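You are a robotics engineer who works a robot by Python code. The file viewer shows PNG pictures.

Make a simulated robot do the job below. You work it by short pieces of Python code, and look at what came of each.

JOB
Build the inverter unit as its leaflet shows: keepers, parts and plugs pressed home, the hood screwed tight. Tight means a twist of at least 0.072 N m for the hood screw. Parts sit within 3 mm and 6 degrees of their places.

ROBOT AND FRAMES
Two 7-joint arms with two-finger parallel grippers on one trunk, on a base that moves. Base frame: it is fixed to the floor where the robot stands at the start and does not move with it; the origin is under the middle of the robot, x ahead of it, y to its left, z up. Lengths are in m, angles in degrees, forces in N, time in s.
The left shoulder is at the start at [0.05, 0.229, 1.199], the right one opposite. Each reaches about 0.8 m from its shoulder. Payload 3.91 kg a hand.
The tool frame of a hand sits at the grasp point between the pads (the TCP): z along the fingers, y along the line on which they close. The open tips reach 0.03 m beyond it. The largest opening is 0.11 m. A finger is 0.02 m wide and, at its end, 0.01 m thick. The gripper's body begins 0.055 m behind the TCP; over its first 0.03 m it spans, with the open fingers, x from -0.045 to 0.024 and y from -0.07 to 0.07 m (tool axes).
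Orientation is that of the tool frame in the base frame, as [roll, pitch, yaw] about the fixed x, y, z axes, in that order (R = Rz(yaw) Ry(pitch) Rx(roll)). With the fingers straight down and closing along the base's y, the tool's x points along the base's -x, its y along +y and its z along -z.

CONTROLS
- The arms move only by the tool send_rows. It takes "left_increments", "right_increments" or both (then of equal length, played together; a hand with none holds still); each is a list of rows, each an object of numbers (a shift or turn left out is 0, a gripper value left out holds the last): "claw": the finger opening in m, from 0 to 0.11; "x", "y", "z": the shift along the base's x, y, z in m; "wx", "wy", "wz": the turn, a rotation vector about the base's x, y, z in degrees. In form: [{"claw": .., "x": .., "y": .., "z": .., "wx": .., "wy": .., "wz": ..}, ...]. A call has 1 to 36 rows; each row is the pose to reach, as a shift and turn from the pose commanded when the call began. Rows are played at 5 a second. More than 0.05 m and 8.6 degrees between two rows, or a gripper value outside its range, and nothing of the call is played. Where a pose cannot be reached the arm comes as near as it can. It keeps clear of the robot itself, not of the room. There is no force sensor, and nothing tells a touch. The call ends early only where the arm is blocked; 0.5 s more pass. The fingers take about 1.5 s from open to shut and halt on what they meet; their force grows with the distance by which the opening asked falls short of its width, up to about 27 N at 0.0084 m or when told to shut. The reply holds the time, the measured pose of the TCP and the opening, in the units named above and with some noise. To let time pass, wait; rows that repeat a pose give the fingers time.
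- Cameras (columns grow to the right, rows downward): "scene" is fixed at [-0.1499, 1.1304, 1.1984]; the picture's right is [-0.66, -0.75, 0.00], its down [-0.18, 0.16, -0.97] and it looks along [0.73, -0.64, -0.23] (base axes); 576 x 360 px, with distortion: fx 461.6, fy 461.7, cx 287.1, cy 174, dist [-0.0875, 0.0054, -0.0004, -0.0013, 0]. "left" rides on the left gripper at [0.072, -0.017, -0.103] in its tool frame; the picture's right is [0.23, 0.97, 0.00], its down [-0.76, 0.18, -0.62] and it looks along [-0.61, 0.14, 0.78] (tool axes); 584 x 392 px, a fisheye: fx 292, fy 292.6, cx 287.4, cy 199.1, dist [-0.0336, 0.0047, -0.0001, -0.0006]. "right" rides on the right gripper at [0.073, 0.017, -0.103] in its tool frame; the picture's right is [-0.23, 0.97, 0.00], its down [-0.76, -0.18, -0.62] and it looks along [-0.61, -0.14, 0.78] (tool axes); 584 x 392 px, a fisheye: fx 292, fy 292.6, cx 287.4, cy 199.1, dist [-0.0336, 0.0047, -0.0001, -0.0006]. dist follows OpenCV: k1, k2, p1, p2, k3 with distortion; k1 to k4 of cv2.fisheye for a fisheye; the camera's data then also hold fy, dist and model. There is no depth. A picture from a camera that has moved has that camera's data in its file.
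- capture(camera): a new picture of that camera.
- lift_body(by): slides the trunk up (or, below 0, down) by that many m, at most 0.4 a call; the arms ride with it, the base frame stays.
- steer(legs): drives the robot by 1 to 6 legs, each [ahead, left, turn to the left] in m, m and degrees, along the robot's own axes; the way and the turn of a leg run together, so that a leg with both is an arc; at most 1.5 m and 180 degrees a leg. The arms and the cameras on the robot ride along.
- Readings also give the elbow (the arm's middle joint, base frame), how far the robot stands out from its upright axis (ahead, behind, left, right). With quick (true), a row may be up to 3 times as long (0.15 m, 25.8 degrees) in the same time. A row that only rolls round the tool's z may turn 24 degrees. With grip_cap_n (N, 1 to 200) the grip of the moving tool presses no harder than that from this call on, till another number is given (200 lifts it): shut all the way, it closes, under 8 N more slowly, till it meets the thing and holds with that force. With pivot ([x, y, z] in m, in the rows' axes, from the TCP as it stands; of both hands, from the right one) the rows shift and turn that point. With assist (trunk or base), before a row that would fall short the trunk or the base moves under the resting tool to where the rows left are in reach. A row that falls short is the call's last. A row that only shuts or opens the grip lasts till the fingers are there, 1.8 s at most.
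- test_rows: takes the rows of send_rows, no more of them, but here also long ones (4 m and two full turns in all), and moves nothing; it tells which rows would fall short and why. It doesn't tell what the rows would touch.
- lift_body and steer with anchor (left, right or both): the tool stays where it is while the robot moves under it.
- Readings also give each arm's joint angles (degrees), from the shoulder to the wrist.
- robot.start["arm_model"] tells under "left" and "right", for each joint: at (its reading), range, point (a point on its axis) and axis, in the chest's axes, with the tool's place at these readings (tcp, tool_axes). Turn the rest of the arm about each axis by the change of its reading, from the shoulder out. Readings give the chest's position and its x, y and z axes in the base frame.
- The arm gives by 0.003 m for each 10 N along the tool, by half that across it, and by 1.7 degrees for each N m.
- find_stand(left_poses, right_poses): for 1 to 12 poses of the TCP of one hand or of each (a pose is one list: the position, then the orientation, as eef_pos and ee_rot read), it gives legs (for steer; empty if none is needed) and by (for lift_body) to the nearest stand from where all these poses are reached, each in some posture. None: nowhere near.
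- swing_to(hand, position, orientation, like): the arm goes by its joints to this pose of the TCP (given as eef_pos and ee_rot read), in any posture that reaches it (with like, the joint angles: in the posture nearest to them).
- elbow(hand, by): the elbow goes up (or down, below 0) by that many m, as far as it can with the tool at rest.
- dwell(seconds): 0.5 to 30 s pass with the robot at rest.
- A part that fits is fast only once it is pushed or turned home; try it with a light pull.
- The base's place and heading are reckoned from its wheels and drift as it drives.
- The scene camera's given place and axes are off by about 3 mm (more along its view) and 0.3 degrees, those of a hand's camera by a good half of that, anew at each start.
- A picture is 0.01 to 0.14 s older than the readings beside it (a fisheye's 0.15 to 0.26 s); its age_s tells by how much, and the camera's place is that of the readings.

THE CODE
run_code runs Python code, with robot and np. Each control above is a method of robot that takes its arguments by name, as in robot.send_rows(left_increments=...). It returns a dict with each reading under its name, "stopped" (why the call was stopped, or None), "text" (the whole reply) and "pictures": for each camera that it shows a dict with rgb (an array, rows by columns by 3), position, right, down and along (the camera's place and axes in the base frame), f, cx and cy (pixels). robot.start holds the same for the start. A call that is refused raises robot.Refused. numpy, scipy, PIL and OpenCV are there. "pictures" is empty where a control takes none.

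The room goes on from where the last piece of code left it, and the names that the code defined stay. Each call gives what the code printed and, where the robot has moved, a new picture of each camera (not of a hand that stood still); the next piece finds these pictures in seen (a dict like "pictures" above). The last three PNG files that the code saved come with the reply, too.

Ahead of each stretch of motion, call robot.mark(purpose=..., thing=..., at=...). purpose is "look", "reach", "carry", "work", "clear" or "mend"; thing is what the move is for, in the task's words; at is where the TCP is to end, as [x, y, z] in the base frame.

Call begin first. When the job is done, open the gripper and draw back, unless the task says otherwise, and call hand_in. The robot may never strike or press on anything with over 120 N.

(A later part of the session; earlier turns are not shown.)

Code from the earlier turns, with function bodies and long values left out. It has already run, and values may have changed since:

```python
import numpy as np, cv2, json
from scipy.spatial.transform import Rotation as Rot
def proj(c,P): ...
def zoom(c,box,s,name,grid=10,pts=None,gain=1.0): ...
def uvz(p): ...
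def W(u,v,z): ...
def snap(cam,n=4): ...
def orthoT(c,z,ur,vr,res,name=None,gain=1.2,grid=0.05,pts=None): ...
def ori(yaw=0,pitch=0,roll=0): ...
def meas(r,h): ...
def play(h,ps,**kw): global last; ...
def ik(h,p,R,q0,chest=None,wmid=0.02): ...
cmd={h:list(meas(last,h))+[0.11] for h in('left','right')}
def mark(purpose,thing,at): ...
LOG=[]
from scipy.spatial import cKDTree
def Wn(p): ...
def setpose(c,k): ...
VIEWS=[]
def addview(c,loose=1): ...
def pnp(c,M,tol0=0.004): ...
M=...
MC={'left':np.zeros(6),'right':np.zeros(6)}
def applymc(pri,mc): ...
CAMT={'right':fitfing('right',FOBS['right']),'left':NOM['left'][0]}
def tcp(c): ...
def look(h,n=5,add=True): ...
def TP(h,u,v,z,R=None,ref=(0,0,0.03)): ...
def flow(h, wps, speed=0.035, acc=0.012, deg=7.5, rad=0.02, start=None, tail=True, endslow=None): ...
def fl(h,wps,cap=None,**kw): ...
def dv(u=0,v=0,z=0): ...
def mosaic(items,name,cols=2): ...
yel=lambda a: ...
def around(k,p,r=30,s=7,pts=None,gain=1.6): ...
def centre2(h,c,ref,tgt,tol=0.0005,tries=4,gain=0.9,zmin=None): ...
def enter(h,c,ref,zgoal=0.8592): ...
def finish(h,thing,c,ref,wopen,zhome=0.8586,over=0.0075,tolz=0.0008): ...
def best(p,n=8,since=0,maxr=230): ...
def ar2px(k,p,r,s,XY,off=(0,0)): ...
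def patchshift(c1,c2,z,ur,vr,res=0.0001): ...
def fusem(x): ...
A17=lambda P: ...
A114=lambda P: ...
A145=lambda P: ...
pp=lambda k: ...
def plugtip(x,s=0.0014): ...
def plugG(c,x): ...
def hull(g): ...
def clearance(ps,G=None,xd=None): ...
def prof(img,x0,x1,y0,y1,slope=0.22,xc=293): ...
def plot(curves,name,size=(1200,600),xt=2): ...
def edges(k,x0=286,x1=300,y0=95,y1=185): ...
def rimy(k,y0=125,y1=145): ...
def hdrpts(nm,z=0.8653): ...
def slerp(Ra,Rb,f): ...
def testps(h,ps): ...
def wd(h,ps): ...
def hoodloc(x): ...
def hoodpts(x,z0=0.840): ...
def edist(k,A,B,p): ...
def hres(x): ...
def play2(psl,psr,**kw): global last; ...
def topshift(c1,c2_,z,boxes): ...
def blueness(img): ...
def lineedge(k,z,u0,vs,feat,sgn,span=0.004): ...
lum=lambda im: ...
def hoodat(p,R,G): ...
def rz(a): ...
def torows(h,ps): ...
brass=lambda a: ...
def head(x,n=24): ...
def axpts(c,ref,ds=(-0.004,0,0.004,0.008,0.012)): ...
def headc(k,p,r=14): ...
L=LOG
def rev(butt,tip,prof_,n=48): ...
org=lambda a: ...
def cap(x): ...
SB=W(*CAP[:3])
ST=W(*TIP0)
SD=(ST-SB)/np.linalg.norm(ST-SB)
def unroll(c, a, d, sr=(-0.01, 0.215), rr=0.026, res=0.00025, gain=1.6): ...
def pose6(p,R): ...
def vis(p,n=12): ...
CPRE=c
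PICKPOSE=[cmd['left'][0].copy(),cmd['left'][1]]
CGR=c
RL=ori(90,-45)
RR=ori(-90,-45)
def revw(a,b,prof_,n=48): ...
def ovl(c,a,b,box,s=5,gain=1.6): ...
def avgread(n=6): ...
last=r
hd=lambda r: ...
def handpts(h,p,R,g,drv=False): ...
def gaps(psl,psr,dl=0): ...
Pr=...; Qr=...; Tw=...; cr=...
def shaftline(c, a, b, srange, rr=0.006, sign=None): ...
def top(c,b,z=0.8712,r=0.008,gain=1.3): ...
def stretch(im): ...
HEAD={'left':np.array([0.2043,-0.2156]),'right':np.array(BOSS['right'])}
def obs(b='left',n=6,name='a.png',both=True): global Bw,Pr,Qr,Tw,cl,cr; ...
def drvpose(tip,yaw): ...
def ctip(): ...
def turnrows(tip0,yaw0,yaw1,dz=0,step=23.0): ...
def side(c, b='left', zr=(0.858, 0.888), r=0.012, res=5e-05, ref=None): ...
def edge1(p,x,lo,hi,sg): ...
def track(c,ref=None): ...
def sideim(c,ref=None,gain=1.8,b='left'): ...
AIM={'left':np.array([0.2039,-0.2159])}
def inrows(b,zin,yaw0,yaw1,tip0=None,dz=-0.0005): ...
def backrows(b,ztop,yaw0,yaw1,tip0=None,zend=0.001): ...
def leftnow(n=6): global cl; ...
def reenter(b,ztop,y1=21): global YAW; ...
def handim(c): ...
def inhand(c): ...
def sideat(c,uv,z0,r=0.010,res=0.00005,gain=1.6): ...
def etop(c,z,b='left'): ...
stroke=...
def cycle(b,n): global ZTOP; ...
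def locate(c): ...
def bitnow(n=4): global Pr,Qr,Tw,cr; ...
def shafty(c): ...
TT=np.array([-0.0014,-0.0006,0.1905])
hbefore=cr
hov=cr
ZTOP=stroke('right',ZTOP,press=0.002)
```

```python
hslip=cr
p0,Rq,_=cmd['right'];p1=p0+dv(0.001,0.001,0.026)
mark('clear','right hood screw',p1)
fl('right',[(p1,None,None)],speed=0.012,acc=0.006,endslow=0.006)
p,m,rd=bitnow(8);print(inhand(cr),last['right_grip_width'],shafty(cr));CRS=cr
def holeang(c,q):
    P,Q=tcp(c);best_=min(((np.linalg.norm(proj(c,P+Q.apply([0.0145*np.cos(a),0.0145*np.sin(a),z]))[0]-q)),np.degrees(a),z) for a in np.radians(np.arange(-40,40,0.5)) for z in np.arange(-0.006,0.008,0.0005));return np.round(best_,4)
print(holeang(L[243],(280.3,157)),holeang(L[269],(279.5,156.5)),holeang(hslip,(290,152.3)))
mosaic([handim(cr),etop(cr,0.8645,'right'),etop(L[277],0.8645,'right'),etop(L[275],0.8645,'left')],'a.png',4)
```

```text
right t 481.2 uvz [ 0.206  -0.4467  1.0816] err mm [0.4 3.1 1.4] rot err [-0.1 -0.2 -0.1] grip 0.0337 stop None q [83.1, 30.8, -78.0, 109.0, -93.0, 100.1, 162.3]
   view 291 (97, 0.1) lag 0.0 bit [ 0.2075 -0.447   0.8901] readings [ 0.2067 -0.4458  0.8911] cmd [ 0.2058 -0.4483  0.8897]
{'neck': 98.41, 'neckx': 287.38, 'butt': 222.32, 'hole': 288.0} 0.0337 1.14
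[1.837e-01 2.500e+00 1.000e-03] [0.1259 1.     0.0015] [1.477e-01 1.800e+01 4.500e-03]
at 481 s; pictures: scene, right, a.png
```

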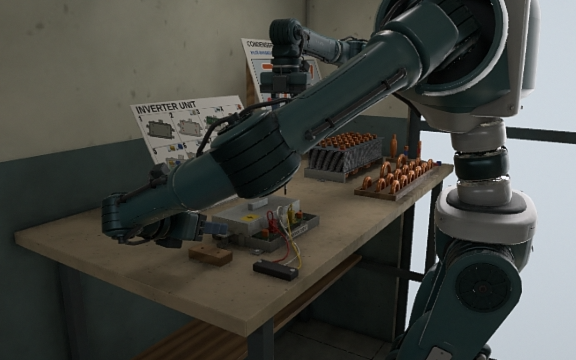

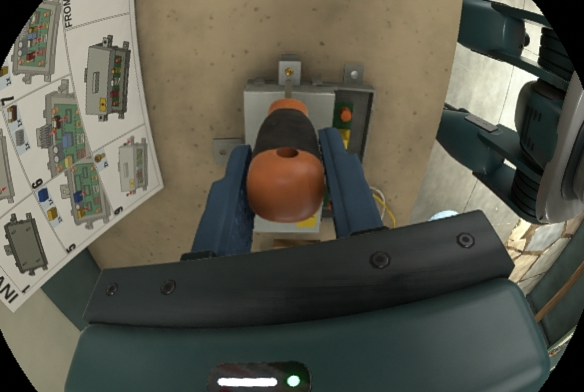

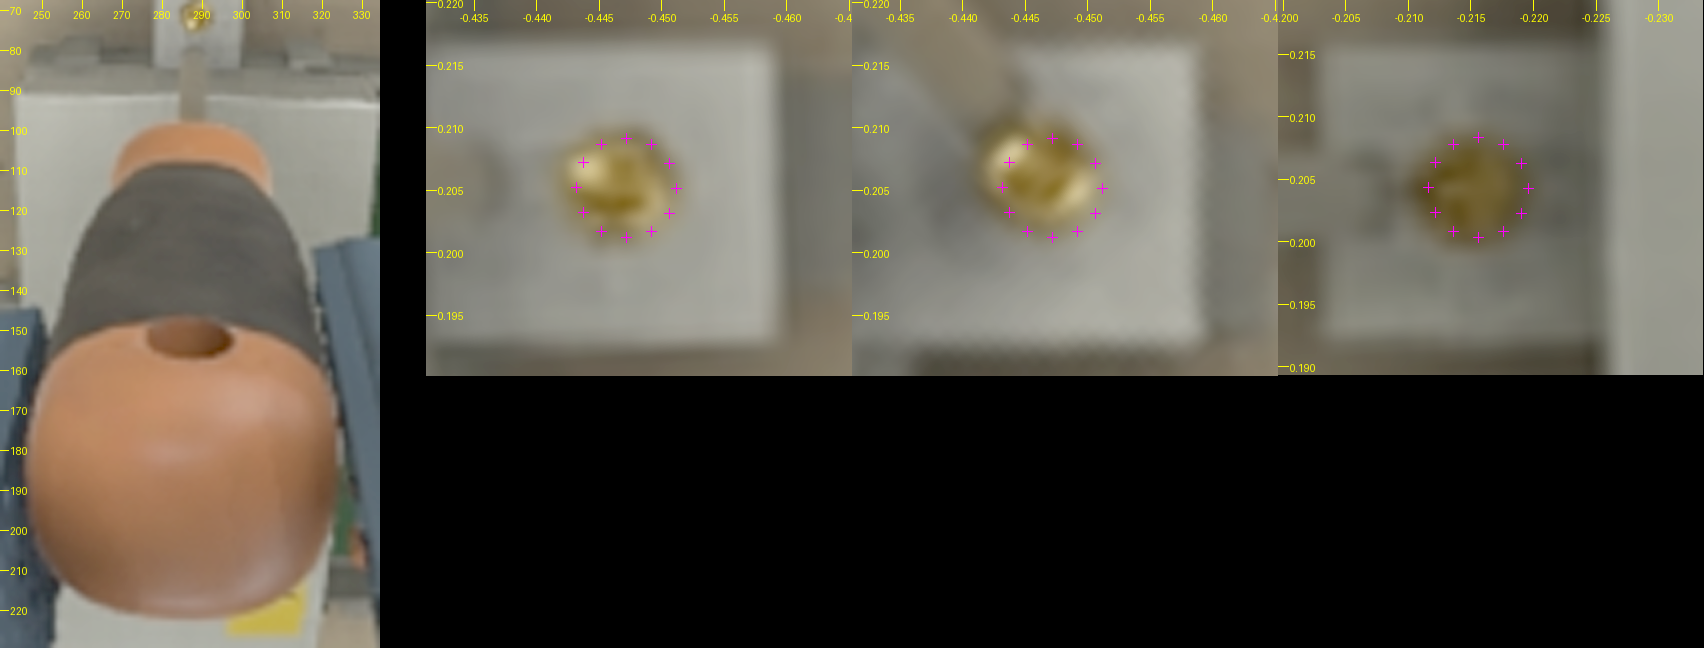

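```python
HO=np.array([0.25,-0.30,1.035]);SG2=0.0645
TT=np.array([-0.0025,0.0005,0.189]);BT=np.array([0.001,0.0,-0.0167]);GR=BT+(TT-BT)/np.linalg.norm(TT-BT)*SG2
RR2=RR*Rot.from_euler('z',157.5,degrees=True);pR=TP('right',*HO,RR2,ref=GR)
pr,Rr,_=cmd['right']
psr=flow('right',[(pr+[0,0,0.05],None,None),(pR,RR2,None)],rad=0.03,acc=0.01,speed=0.028)
pl,Rl,_=cmd['left'];pLh=TP('left',*HO,RL,ref=[0,0,0.0198]);pLpre=pLh+RL.apply([0,0,-0.045])
psl=flow('left',[(TP('left',0.215,-0.175,0.99,ori(90,-58)),ori(90,-58),None),(pLpre,RL,None)],rad=0.05,acc=0.01,speed=0.025)
print(len(psl),len(psr),gaps(psl,psr))
n=max(len(psl),len(psr));psl=psl+[psl[-1]]*(n-len(psl));psr=psr+[psr[-1]]*(n-len(psr))
for (p,R,g),(q,Q,_) in zip(psl,psr): print('L tips',uvz(p+R.apply([0,0,0.03])).round(3),'bit',uvz(q+Q.apply(TT)).round(3),'R cam',uvz(q+Q.apply(CAMT['right'])).round(3))
print(robot.test_rows(left_increments=torows('left',psl),right_increments=torows('right',psr))['text'])
CH=(np.array(last['chest position']),np.array(last['chest axes']).T)
print('put back',wd('left',[(PICKPOSE[0],PICKPOSE[1],0)]),ik('left',PICKPOSE[0],PICKPOSE[1],[73,40,-98,59,89,-70,19],chest=CH))
print(testps('left',[(pl+[0,0,0.1],Rl,0.058),(PICKPOSE[0]+dv(0.003,0,0.06),PICKPOSE[1],0.058),(PICKPOSE[0]+dv(0.003,0,0),PICKPOSE[1],0.058)]))
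```

```text
14 13 [269, 270, 262, 227, 189, 151, 113, 74, 49, 39, 33, 28, 27, 27]
L tips [ 0.207 -0.18   0.902] bit [ 0.204 -0.448  0.9  ] R cam [ 0.208 -0.524  1.191]
L tips [ 0.208 -0.179  0.92 ] bit [ 0.204 -0.448  0.919] R cam [ 0.208 -0.524  1.209]
L tips [ 0.211 -0.178  0.943] bit [ 0.207 -0.439  0.934] R cam [ 0.21  -0.52   1.223]
L tips [ 0.213 -0.179  0.964] bit [ 0.214 -0.402  0.932] R cam [ 0.217 -0.517  1.21 ]
L tips [ 0.217 -0.184  0.983] bit [ 0.221 -0.362  0.928] R cam [ 0.224 -0.51   1.189]
L tips [ 0.222 -0.194  1.   ] bit [ 0.228 -0.323  0.925] R cam [ 0.232 -0.501  1.168]
L tips [ 0.227 -0.209  1.014] bit [ 0.234 -0.285  0.926] R cam [ 0.241 -0.49   1.145]
L tips [ 0.233 -0.227  1.026] bit [ 0.24  -0.251  0.928] R cam [ 0.248 -0.479  1.124]
L tips [ 0.24  -0.245  1.039] bit [ 0.244 -0.226  0.931] R cam [ 0.254 -0.47   1.107]
L tips [ 0.245 -0.259  1.049] bit [ 0.246 -0.21   0.934] R cam [ 0.259 -0.463  1.096]
L tips [ 0.248 -0.269  1.056] bit [ 0.248 -0.201  0.936] R cam [ 0.261 -0.459  1.089]
L tips [ 0.25  -0.274  1.059] bit [ 0.248 -0.199  0.936] R cam [ 0.262 -0.458  1.088]
L tips [ 0.25  -0.275  1.06 ] bit [ 0.248 -0.199  0.936] R cam [ 0.262 -0.458  1.088]
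L tips [ 0.25  -0.275  1.06 ] bit [ 0.248 -0.199  0.936] R cam [ 0.262 -0.458  1.088]
every row is in reach
put back [0.587] (array([ 69.,  20., -81.,  40.,  77., -79.,  10.]), 0.0)
every row is in reach
True
at 481 s; pictures: scene
```

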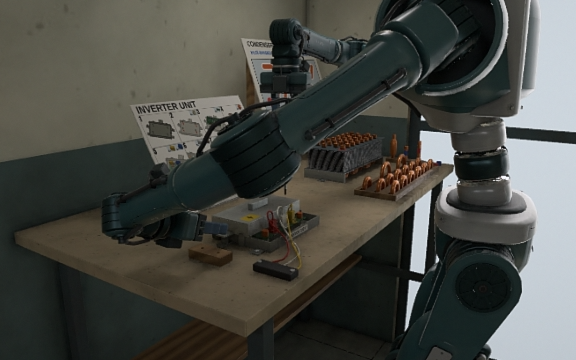

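```python
mark('carry','screwdriver',pR)
play2(psl,psr,grip_cap_n=200)
cl=look('left');cr=look('right')
Pl,Ql=tcp(cl);Pr,Qr=tcp(cr);Bw=Pr+Qr.apply(BT);Tw=Pr+Qr.apply(TT)
print('in left tool',Ql.inv().apply(Bw-Pl).round(4),Ql.inv().apply(Tw-Pl).round(4))
ml=meas(last,'left');mr=meas(last,'right');print('by readings',ml[1].inv().apply(mr[0]+mr[1].apply(BT)-ml[0]).round(4),ml[1].inv().apply(mr[0]+mr[1].apply(TT)-ml[0]).round(4))
mosaic([ovl(cl,Bw,Tw,(210,0,400,250),4.2),ovl(cr,Bw,Tw,(210,50,380,240),5)],'a.png',2)
```

```text
left t 484.0 uvz [ 0.2498 -0.2534  1.0806] err mm [-0.5  0.5 -0.7] rot err [ 0.3 -0.2 -0.1] grip 0.058 stop None q [77.3, 43.5, -78.6, 90.3, 118.9, -67.6, 118.6]
right t 484.0 uvz [ 0.2509 -0.3338  1.0694] err mm [1.5 0.3 1.4] rot err [-0.1 -0.2 -0.4] grip 0.033 stop None q [65.3, 30.8, -67.6, 101.4, -96.5, 59.4, 139.5]
  view 292 left (27, 0.11, array([0.66, 0.7 , 0.36]))   tip [ 0.2493 -0.275   1.0583] tip-cmd mm [-1.   0.1 -1.8] deg [ 0.11 -0.3  -0.2 ]
  view 293 right (61, 0.1, array([0.56, 0.33, 0.36]))   tip [ 0.2509 -0.3138  1.0468] tip-cmd mm [ 1.5 -0.9  0. ] deg [-0.06 -0.1  -0.15]
in left tool [ 0.066  -0.0021  0.0663] [-0.1397  0.0003  0.0639]
by readings [ 0.0658 -0.0015  0.0654] [-0.1399 -0.      0.0636]
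at 484 s; pictures: scene, right, left, a.png
```

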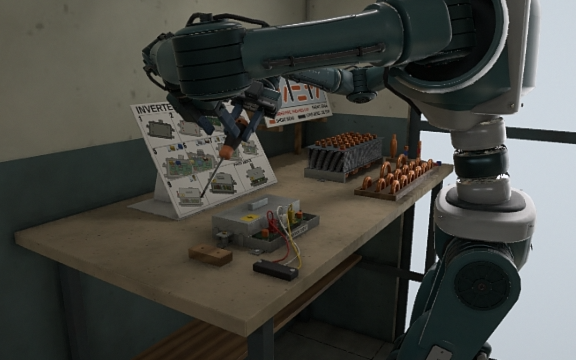

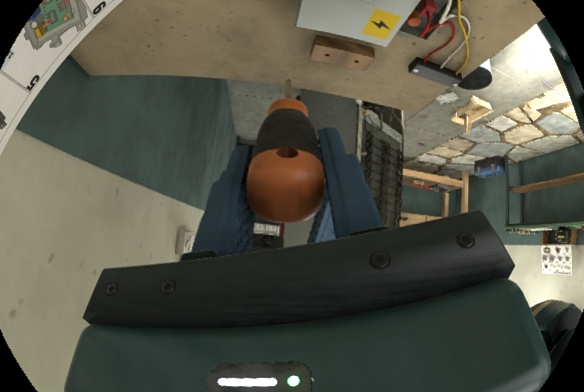

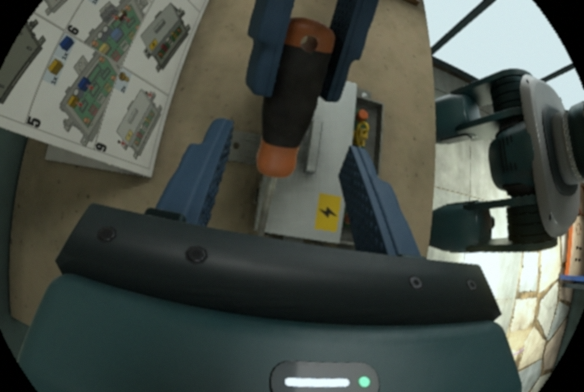

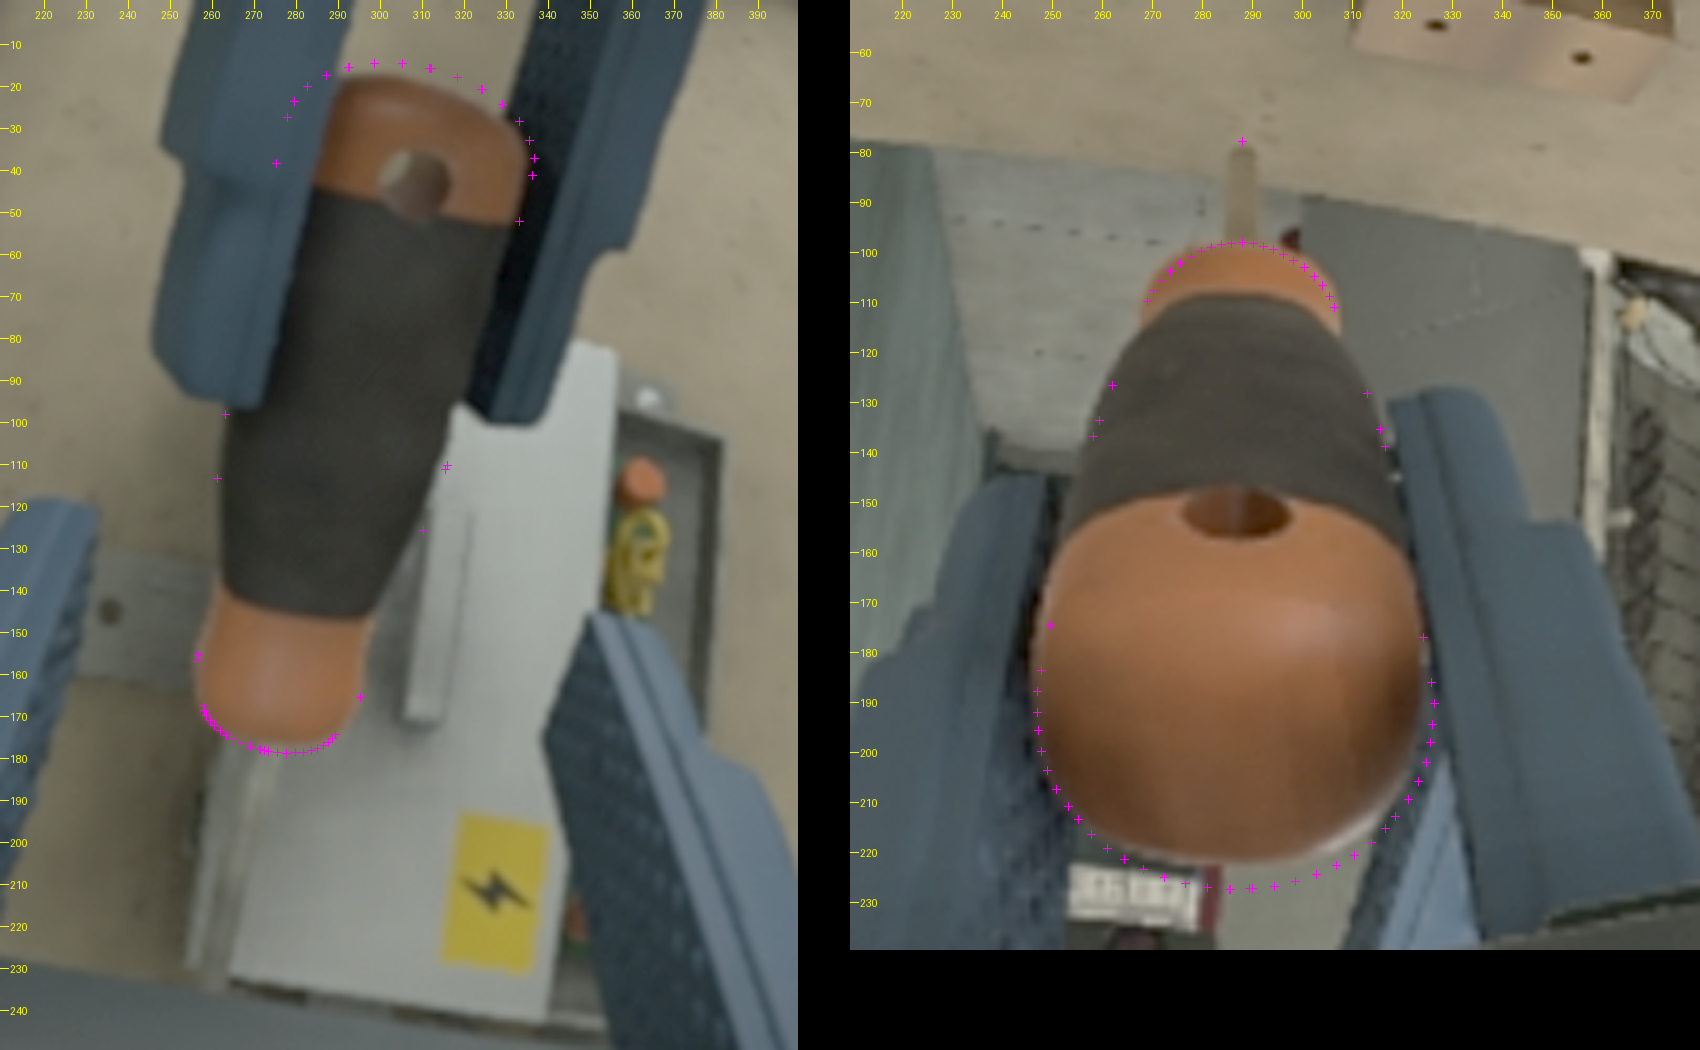

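```python
pl,Rl,_=cmd['left'];p1=pl+Rl.apply([0.0005,-0.0012,0.0457])
ps=flow('left',[(p1,None,None)],speed=0.018,acc=0.008,endslow=0.005)
if testps('left',ps):
    mark('reach','screwdriver',p1)
    play('left',ps+[(p1,Rl,0.0)])
    cl=look('left')
    mosaic([zoom(CGR,(220,10,390,250),4.5,'x.tmp.bmp',20,gain=2),zoom(cl,(220,10,390,250),4.5,'x.tmp.bmp',20,gain=2),zoom(L[242],(220,10,390,250),4.5,'x.tmp.bmp',20,gain=2)],'a.png',3)
    print(last['right_grip_width'])
```

```text
every row is in reach
left t 486.1 uvz [ 0.2513 -0.2867  1.0462] err mm [-0.2 -0.2 -3.2] rot err [ 0.5 -0.2 -0.1] grip 0.0309 stop None q [74.4, 39.4, -80.3, 90.0, 115.3, -63.0, 120.2]
  view 294 left (41, 0.12, array([0.5 , 0.47, 0.24]))   tip [ 0.251  -0.3075  1.026 ] tip-cmd mm [-0.5  0.3 -2.2] deg [ 0.31 -0.28 -0.15]
0.033
at 486 s; pictures: scene, left
```

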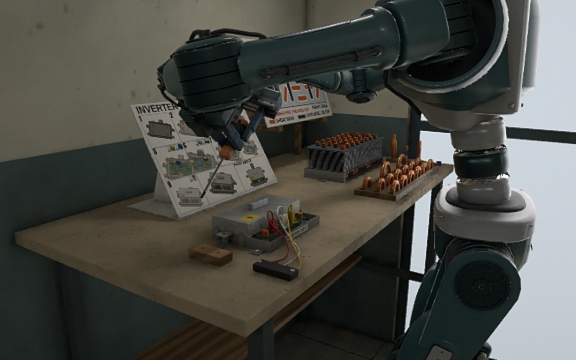

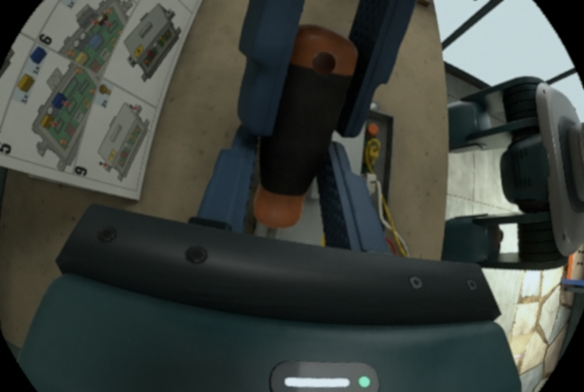

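```python
cl=look('left',10)
mosaic([zoom(CGR,(260,15,370,115),5.5,'x.tmp.bmp',20,gain=2),zoom(cl,(260,5,370,105),5.5,'x.tmp.bmp',20,gain=2.2),zoom(L[242],(260,15,370,115),5.5,'x.tmp.bmp',20,gain=2.2)],'c.png',3)
```

```text
view 295 left (43, 0.1, array([0.48, 0.43, 0.23]))   tip [ 0.2511 -0.3074  1.026 ] tip-cmd mm [-0.4  0.3 -2.1] deg [ 0.29 -0.27 -0.17]
at 486 s; pictures: c.png
```

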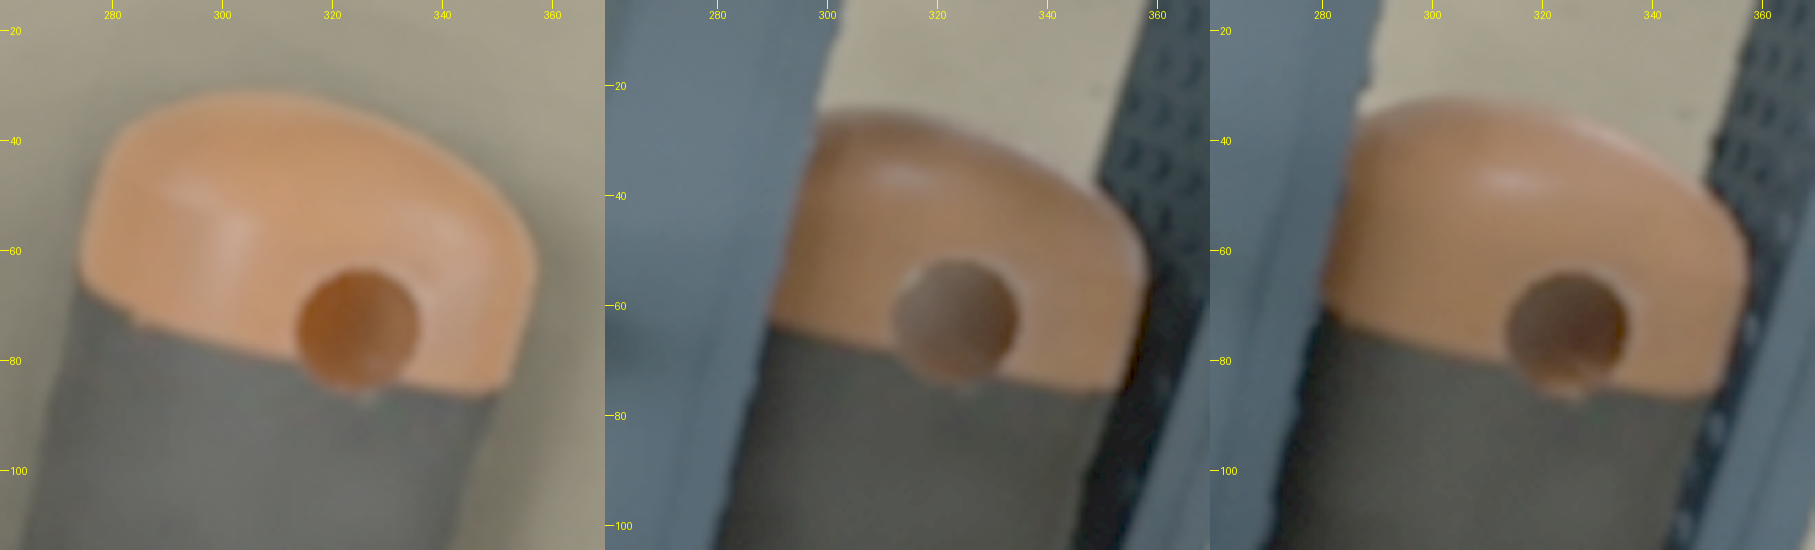

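```python
pr,Rr,_=cmd['right'];pl,Rl,_=cmd['left']
RPK=ori(90,42)*Rot.from_euler('z',-10,degrees=True);pPK=TP('right',0.215,-0.525,1.005,RPK)
psr=[(pr,Rr,0.06)]+flow('right',[(pr+Rr.apply([0,0,-0.07]),None,None),(pPK,RPK,None)],start=(pr,Rr,0.06),rad=0.035,acc=0.012,speed=0.028)
RPL=PICKPOSE[1];pPL=TP('left',*uvz(SB+SD*0.0657),RPL,ref=[0,0,0.0192])
psl=[(pl,Rl,0.0)]*4+flow('left',[(pPL+[0,0,0.075],RPL,None),(pPL+[0,0,0.025],RPL,None)],rad=0.035,acc=0.01,endslow=0.005)
n=max(len(psl),len(psr));psl=psl+[psl[-1]]*(n-len(psl));psr=psr+[psr[-1]]*(n-len(psr))
for (p,R,g),(q,Q,_) in zip(psl,psr): print('tip',uvz(p+R.apply([-0.140,0,0.019])).round(3),'butt',uvz(p+R.apply([0.066,0,0.019])).round(3),'R tips',uvz(q+Q.apply([0,0,0.03])).round(3))
t=robot.test_rows(left_increments=torows('left',psl),right_increments=torows('right',psr))['text'];print(t)
if 'every row' in t and min((p+R.apply([-0.140,0,0.019]))[2] for p,R,g in psl)>0.865:
    mark('carry','screwdriver back to its place',psl[-1][0])
    play2(psl,psr)
    cl=look('left',8);cr=look('right',10)
    mosaic([zoom(CGR,(240,10,370,250),3.6,'x.tmp.bmp',20,gain=2),zoom(cl,(240,10,370,250),3.6,'x.tmp.bmp',20,gain=2)],'a.png',2)
    mosaic([around(cr,(*HEAD['right'],0.866),25,10,gain=1.6),etop(cr,0.8645,'right'),sideat(cr,HEAD['right'],0.8645)],'b.png',3)
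```

```text
tip [ 0.252 -0.201  0.937] butt [ 0.252 -0.347  1.083] R tips [ 0.249 -0.313  1.047]
tip [ 0.252 -0.201  0.937] butt [ 0.252 -0.347  1.083] R tips [ 0.249 -0.321  1.054]
tip [ 0.252 -0.201  0.937] butt [ 0.252 -0.347  1.083] R tips [ 0.249 -0.336  1.07 ]
tip [ 0.252 -0.201  0.937] butt [ 0.252 -0.347  1.083] R tips [ 0.249 -0.355  1.084]
tip [ 0.257 -0.196  0.936] butt [ 0.251 -0.343  1.08 ] R tips [ 0.246 -0.375  1.086]
tip [ 0.269 -0.186  0.934] butt [ 0.25  -0.336  1.074] R tips [ 0.242 -0.397  1.077]
tip [ 0.287 -0.172  0.931] butt [ 0.248 -0.324  1.065] R tips [ 0.237 -0.419  1.064]
tip [ 0.308 -0.157  0.929] butt [ 0.247 -0.309  1.054] R tips [ 0.232 -0.441  1.052]
tip [ 0.329 -0.144  0.927] butt [ 0.246 -0.293  1.043] R tips [ 0.228 -0.463  1.039]
tip [ 0.349 -0.133  0.926] butt [ 0.245 -0.276  1.032] R tips [ 0.223 -0.485  1.027]
tip [ 0.368 -0.123  0.925] butt [ 0.244 -0.258  1.02 ] R tips [ 0.219 -0.504  1.016]
tip [ 0.387 -0.116  0.925] butt [ 0.245 -0.24   1.009] R tips [ 0.216 -0.517  1.009]
tip [ 0.404 -0.11   0.925] butt [ 0.246 -0.22   0.997] R tips [ 0.214 -0.524  1.005]
tip [ 0.42  -0.105  0.924] butt [ 0.248 -0.2    0.986] R tips [ 0.214 -0.525  1.004]
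tip [ 0.435 -0.102  0.924] butt [ 0.25  -0.179  0.974] R tips [ 0.214 -0.525  1.004]
tip [ 0.448 -0.1    0.924] butt [ 0.254 -0.158  0.963] R tips [ 0.214 -0.525  1.004]
tip [ 0.459 -0.099  0.923] butt [ 0.259 -0.136  0.952] R tips [ 0.214 -0.525  1.004]
tip [ 0.468 -0.098  0.922] butt [ 0.264 -0.117  0.942] R tips [ 0.214 -0.525  1.004]
tip [ 0.474 -0.1    0.918] butt [ 0.268 -0.102  0.931] R tips [ 0.214 -0.525  1.004]
tip [ 0.475 -0.099  0.904] butt [ 0.27  -0.098  0.916] R tips [ 0.214 -0.525  1.004]
tip [ 0.475 -0.098  0.889] butt [ 0.27  -0.097  0.901] R tips [ 0.214 -0.525  1.004]
tip [ 0.475 -0.098  0.878] butt [ 0.27  -0.097  0.89 ] R tips [ 0.214 -0.525  1.004]
tip [ 0.475 -0.098  0.872] butt [ 0.27  -0.097  0.884] R tips [ 0.214 -0.525  1.004]
tip [ 0.475 -0.098  0.871] butt [ 0.27  -0.097  0.883] R tips [ 0.214 -0.525  1.004]
tip [ 0.475 -0.098  0.871] butt [ 0.27  -0.097  0.883] R tips [ 0.214 -0.525  1.004]
every row is in reach
left t 491.8 uvz [ 0.338  -0.0994  0.8964] err mm [ 1.3 -1.7 -1.8] rot err [-0.  -0.4 -0.5] grip 0.0309 stop None q [74.3, 21.5, -92.3, 43.2, 86.4, -76.9, 11.9]
right t 491.8 uvz [ 0.2158 -0.544   1.0265] err mm [1.6 1.4 0. ] rot err [-0.3  0.  -0.2] grip 0.0599 stop None q [51.3, 68.5, -61.2, 117.8, -78.6, 56.0, 127.5]
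  view 296 left (41, 0.08, array([0.24, 0.19, 0.1 ]))   tip [ 0.3353 -0.0997  0.8669] tip-cmd mm [ 0.5 -2.  -1.4] deg [-0.09 -0.31 -0.42]
  view 297 right (70, 0.11, array([0.33, 0.22, 0.28]))   tip [ 0.2166 -0.5251  1.0048] tip-cmd mm [2.4 0.2 0.6] deg [-0.26  0.13 -0.18]
at 492 s; pictures: scene, right, left, a.png, b.png
```

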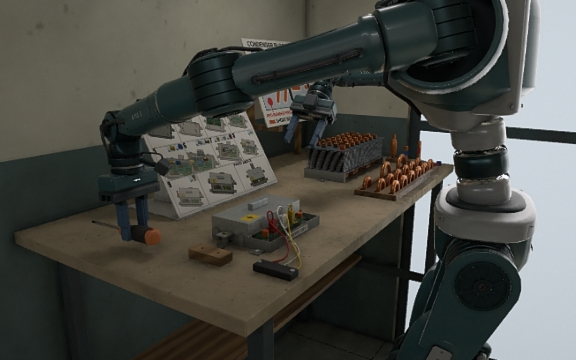

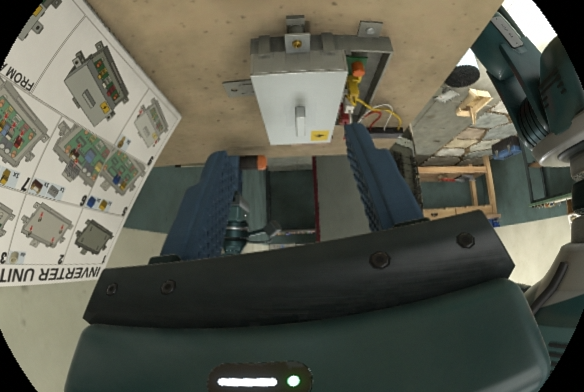

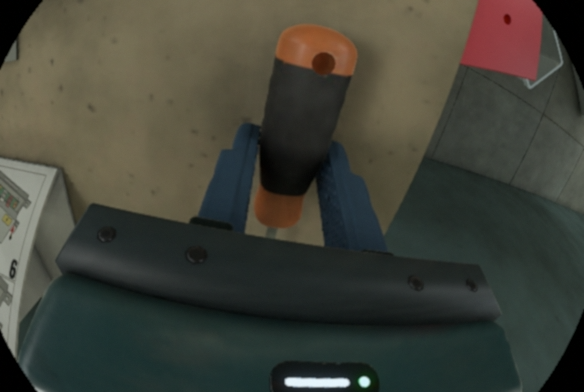

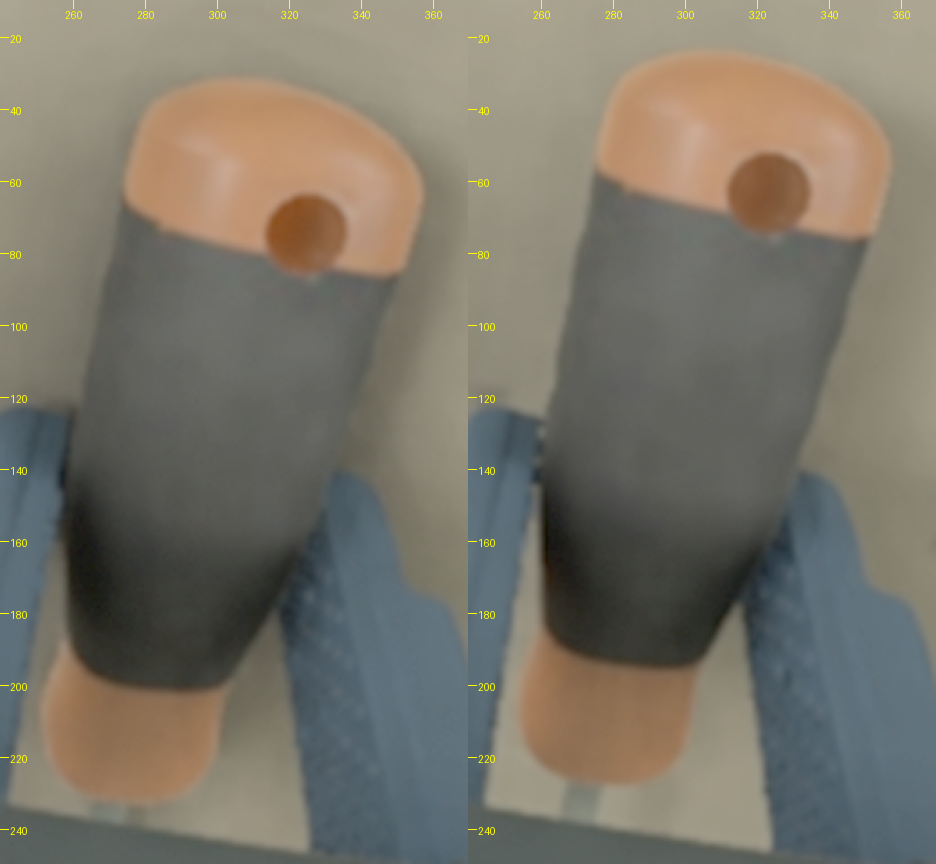

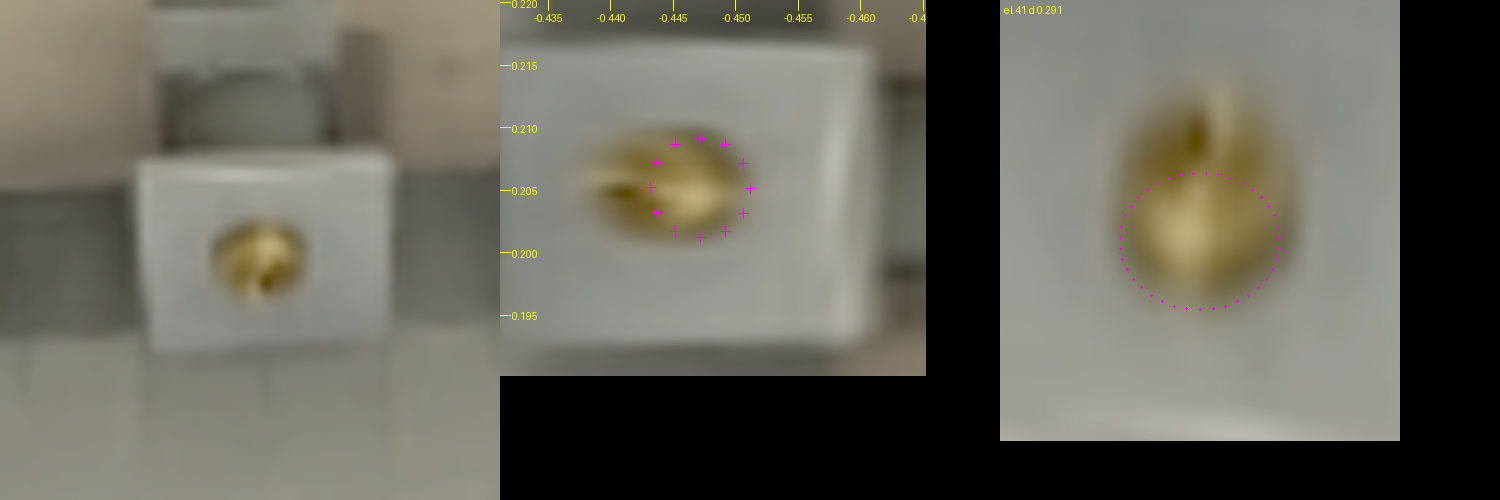

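```python
CRSIDE=cr
pl,Rl,_=cmd['left'];p1=pl+dv(-0.0005,0.0012,-0.0245)
mark('carry','screwdriver back to its place',p1)
fl('left',[(p1,None,None)],speed=0.01,acc=0.006,endslow=0.003)
cl=look('left',6);CDOWN=cl
mosaic([zoom(CGR,(200,10,400,250),3.6,'x.tmp.bmp',20,gain=2),zoom(cl,(200,10,400,250),3.6,'x.tmp.bmp',20,gain=2)],'a.png',2)
```

```text
left t 493.1 uvz [ 0.3353 -0.0966  0.8736] err mm [-0.9 -0.1 -0.1] rot err [ 0.2 -0.2 -0.4] grip 0.0309 stop None q [72.0, 19.6, -91.9, 39.0, 85.8, -75.1, 9.7]
  view 298 left (34, 0.11, array([0.21, 0.18, 0.1 ]))   tip [ 0.334  -0.0974  0.8446] tip-cmd mm [-0.4 -0.9  0.8] deg [-0.01 -0.17 -0.38]
at 493 s; pictures: scene, left, a.png
```

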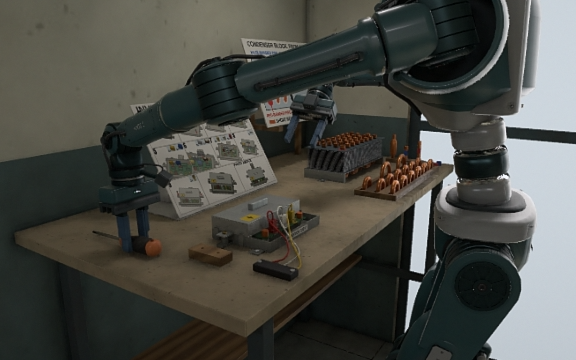

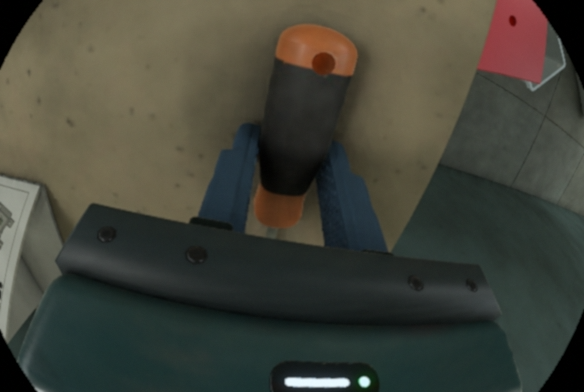

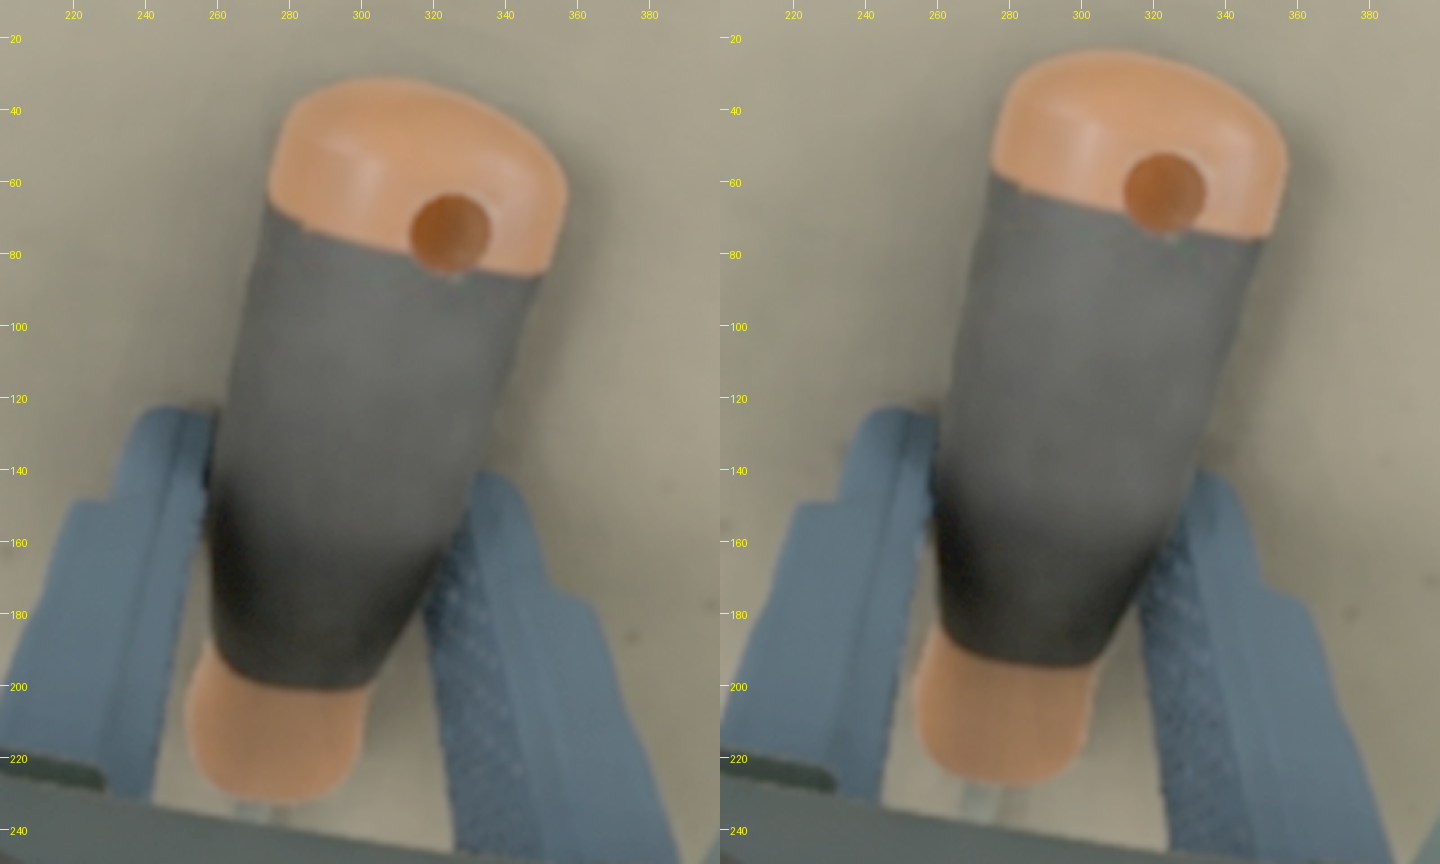

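```python
pl,Rl,_=cmd['left']
mark('clear','screwdriver',pl)
play('left',[(pl-[0,0,0.0005],Rl,0.055),(pl-[0,0,0.0005],Rl,0.055)])
cl=look('left',6)
mosaic([ovl(CPRE,SB,ST,(200,10,400,250),3.6),ovl(cl,SB,ST,(200,10,400,250),3.6)],'a.png',2)
```

```text
left t 494.1 uvz [ 0.3364 -0.0973  0.8722] err mm [ 0.2 -0.8 -1. ] rot err [ 0.1 -0.2 -0.4] grip 0.0548 stop None q [71.8, 19.5, -91.9, 38.8, 85.8, -74.9, 9.6]
  view 299 left (26, 0.08, array([0.27, 0.2 , 0.1 ]))   tip [ 0.334  -0.0977  0.8423] tip-cmd mm [-0.4 -1.2 -0.9] deg [-0.   -0.15 -0.42]
at 494 s; pictures: scene, left, a.png
```

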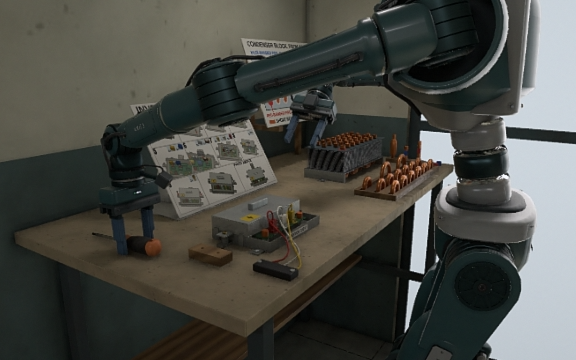

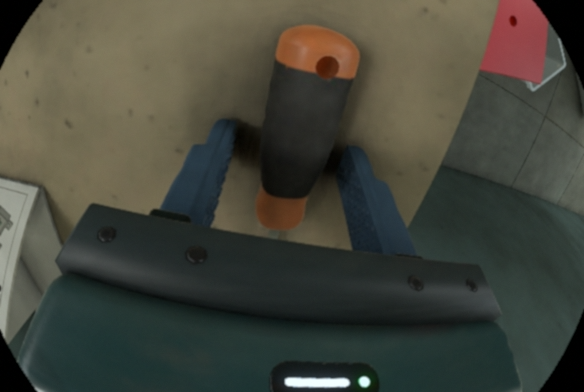

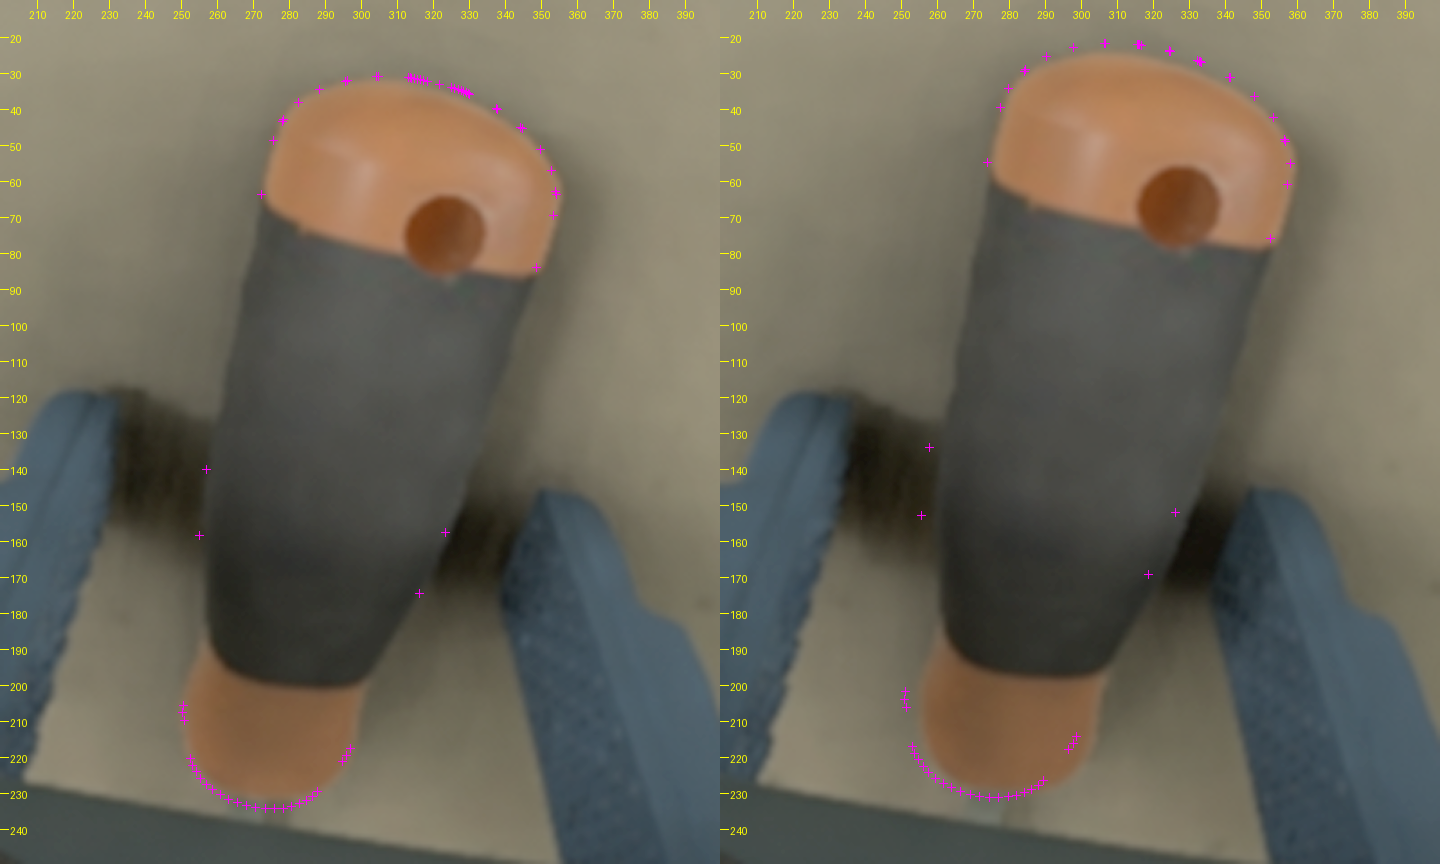

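```python
pl,Rl,_=cmd['left'];RE=ori(0,0);pE=TP('left',0.16,-0.11,1.02,RE)
ps=flow('left',[(pl+[0,0,0.085],None,None),(pE,RE,None)],rad=0.04,acc=0.01)
if testps('left',ps):
    mark('clear','screwdriver',pE)
    play('left',ps)
    cl=look('left',10);cr=look('right',10);sc=snap('scene',8)
    zoom(sc,(80,170,340,300),6,'a.png',0,gain=1.7)
    mosaic([orthoT(cl,0.865,(0.03,0.33),(-0.50,-0.12),0.0005,gain=1.6),orthoT(cr,0.865,(0.03,0.33),(-0.50,-0.12),0.0005,gain=1.3)],'b.png',2)
```

```text
every row is in reach
left t 497.0 uvz [ 0.1604 -0.109   1.0491] err mm [ 0.1  0.7 -1.4] rot err [ 0.1 -0.3 -0.3] grip 0.0548 stop None q [90.2, 58.8, -92.2, 112.8, 89.0, -87.9, 43.9]
  view 300 left (63, 0.09, array([0.45, 0.36, 0.38]))   tip [ 0.1601 -0.1101  1.0191] tip-cmd mm [-0.2 -0.4 -1.4] deg [ 0.2  -0.39 -0.25]
  view 301 right (67, 0.12, array([0.33, 0.22, 0.28]))   tip [ 0.2163 -0.5251  1.005 ] tip-cmd mm [2.1 0.2 0.8] deg [-0.24  0.14 -0.18]
at 497 s; pictures: scene, left, a.png, b.png
```

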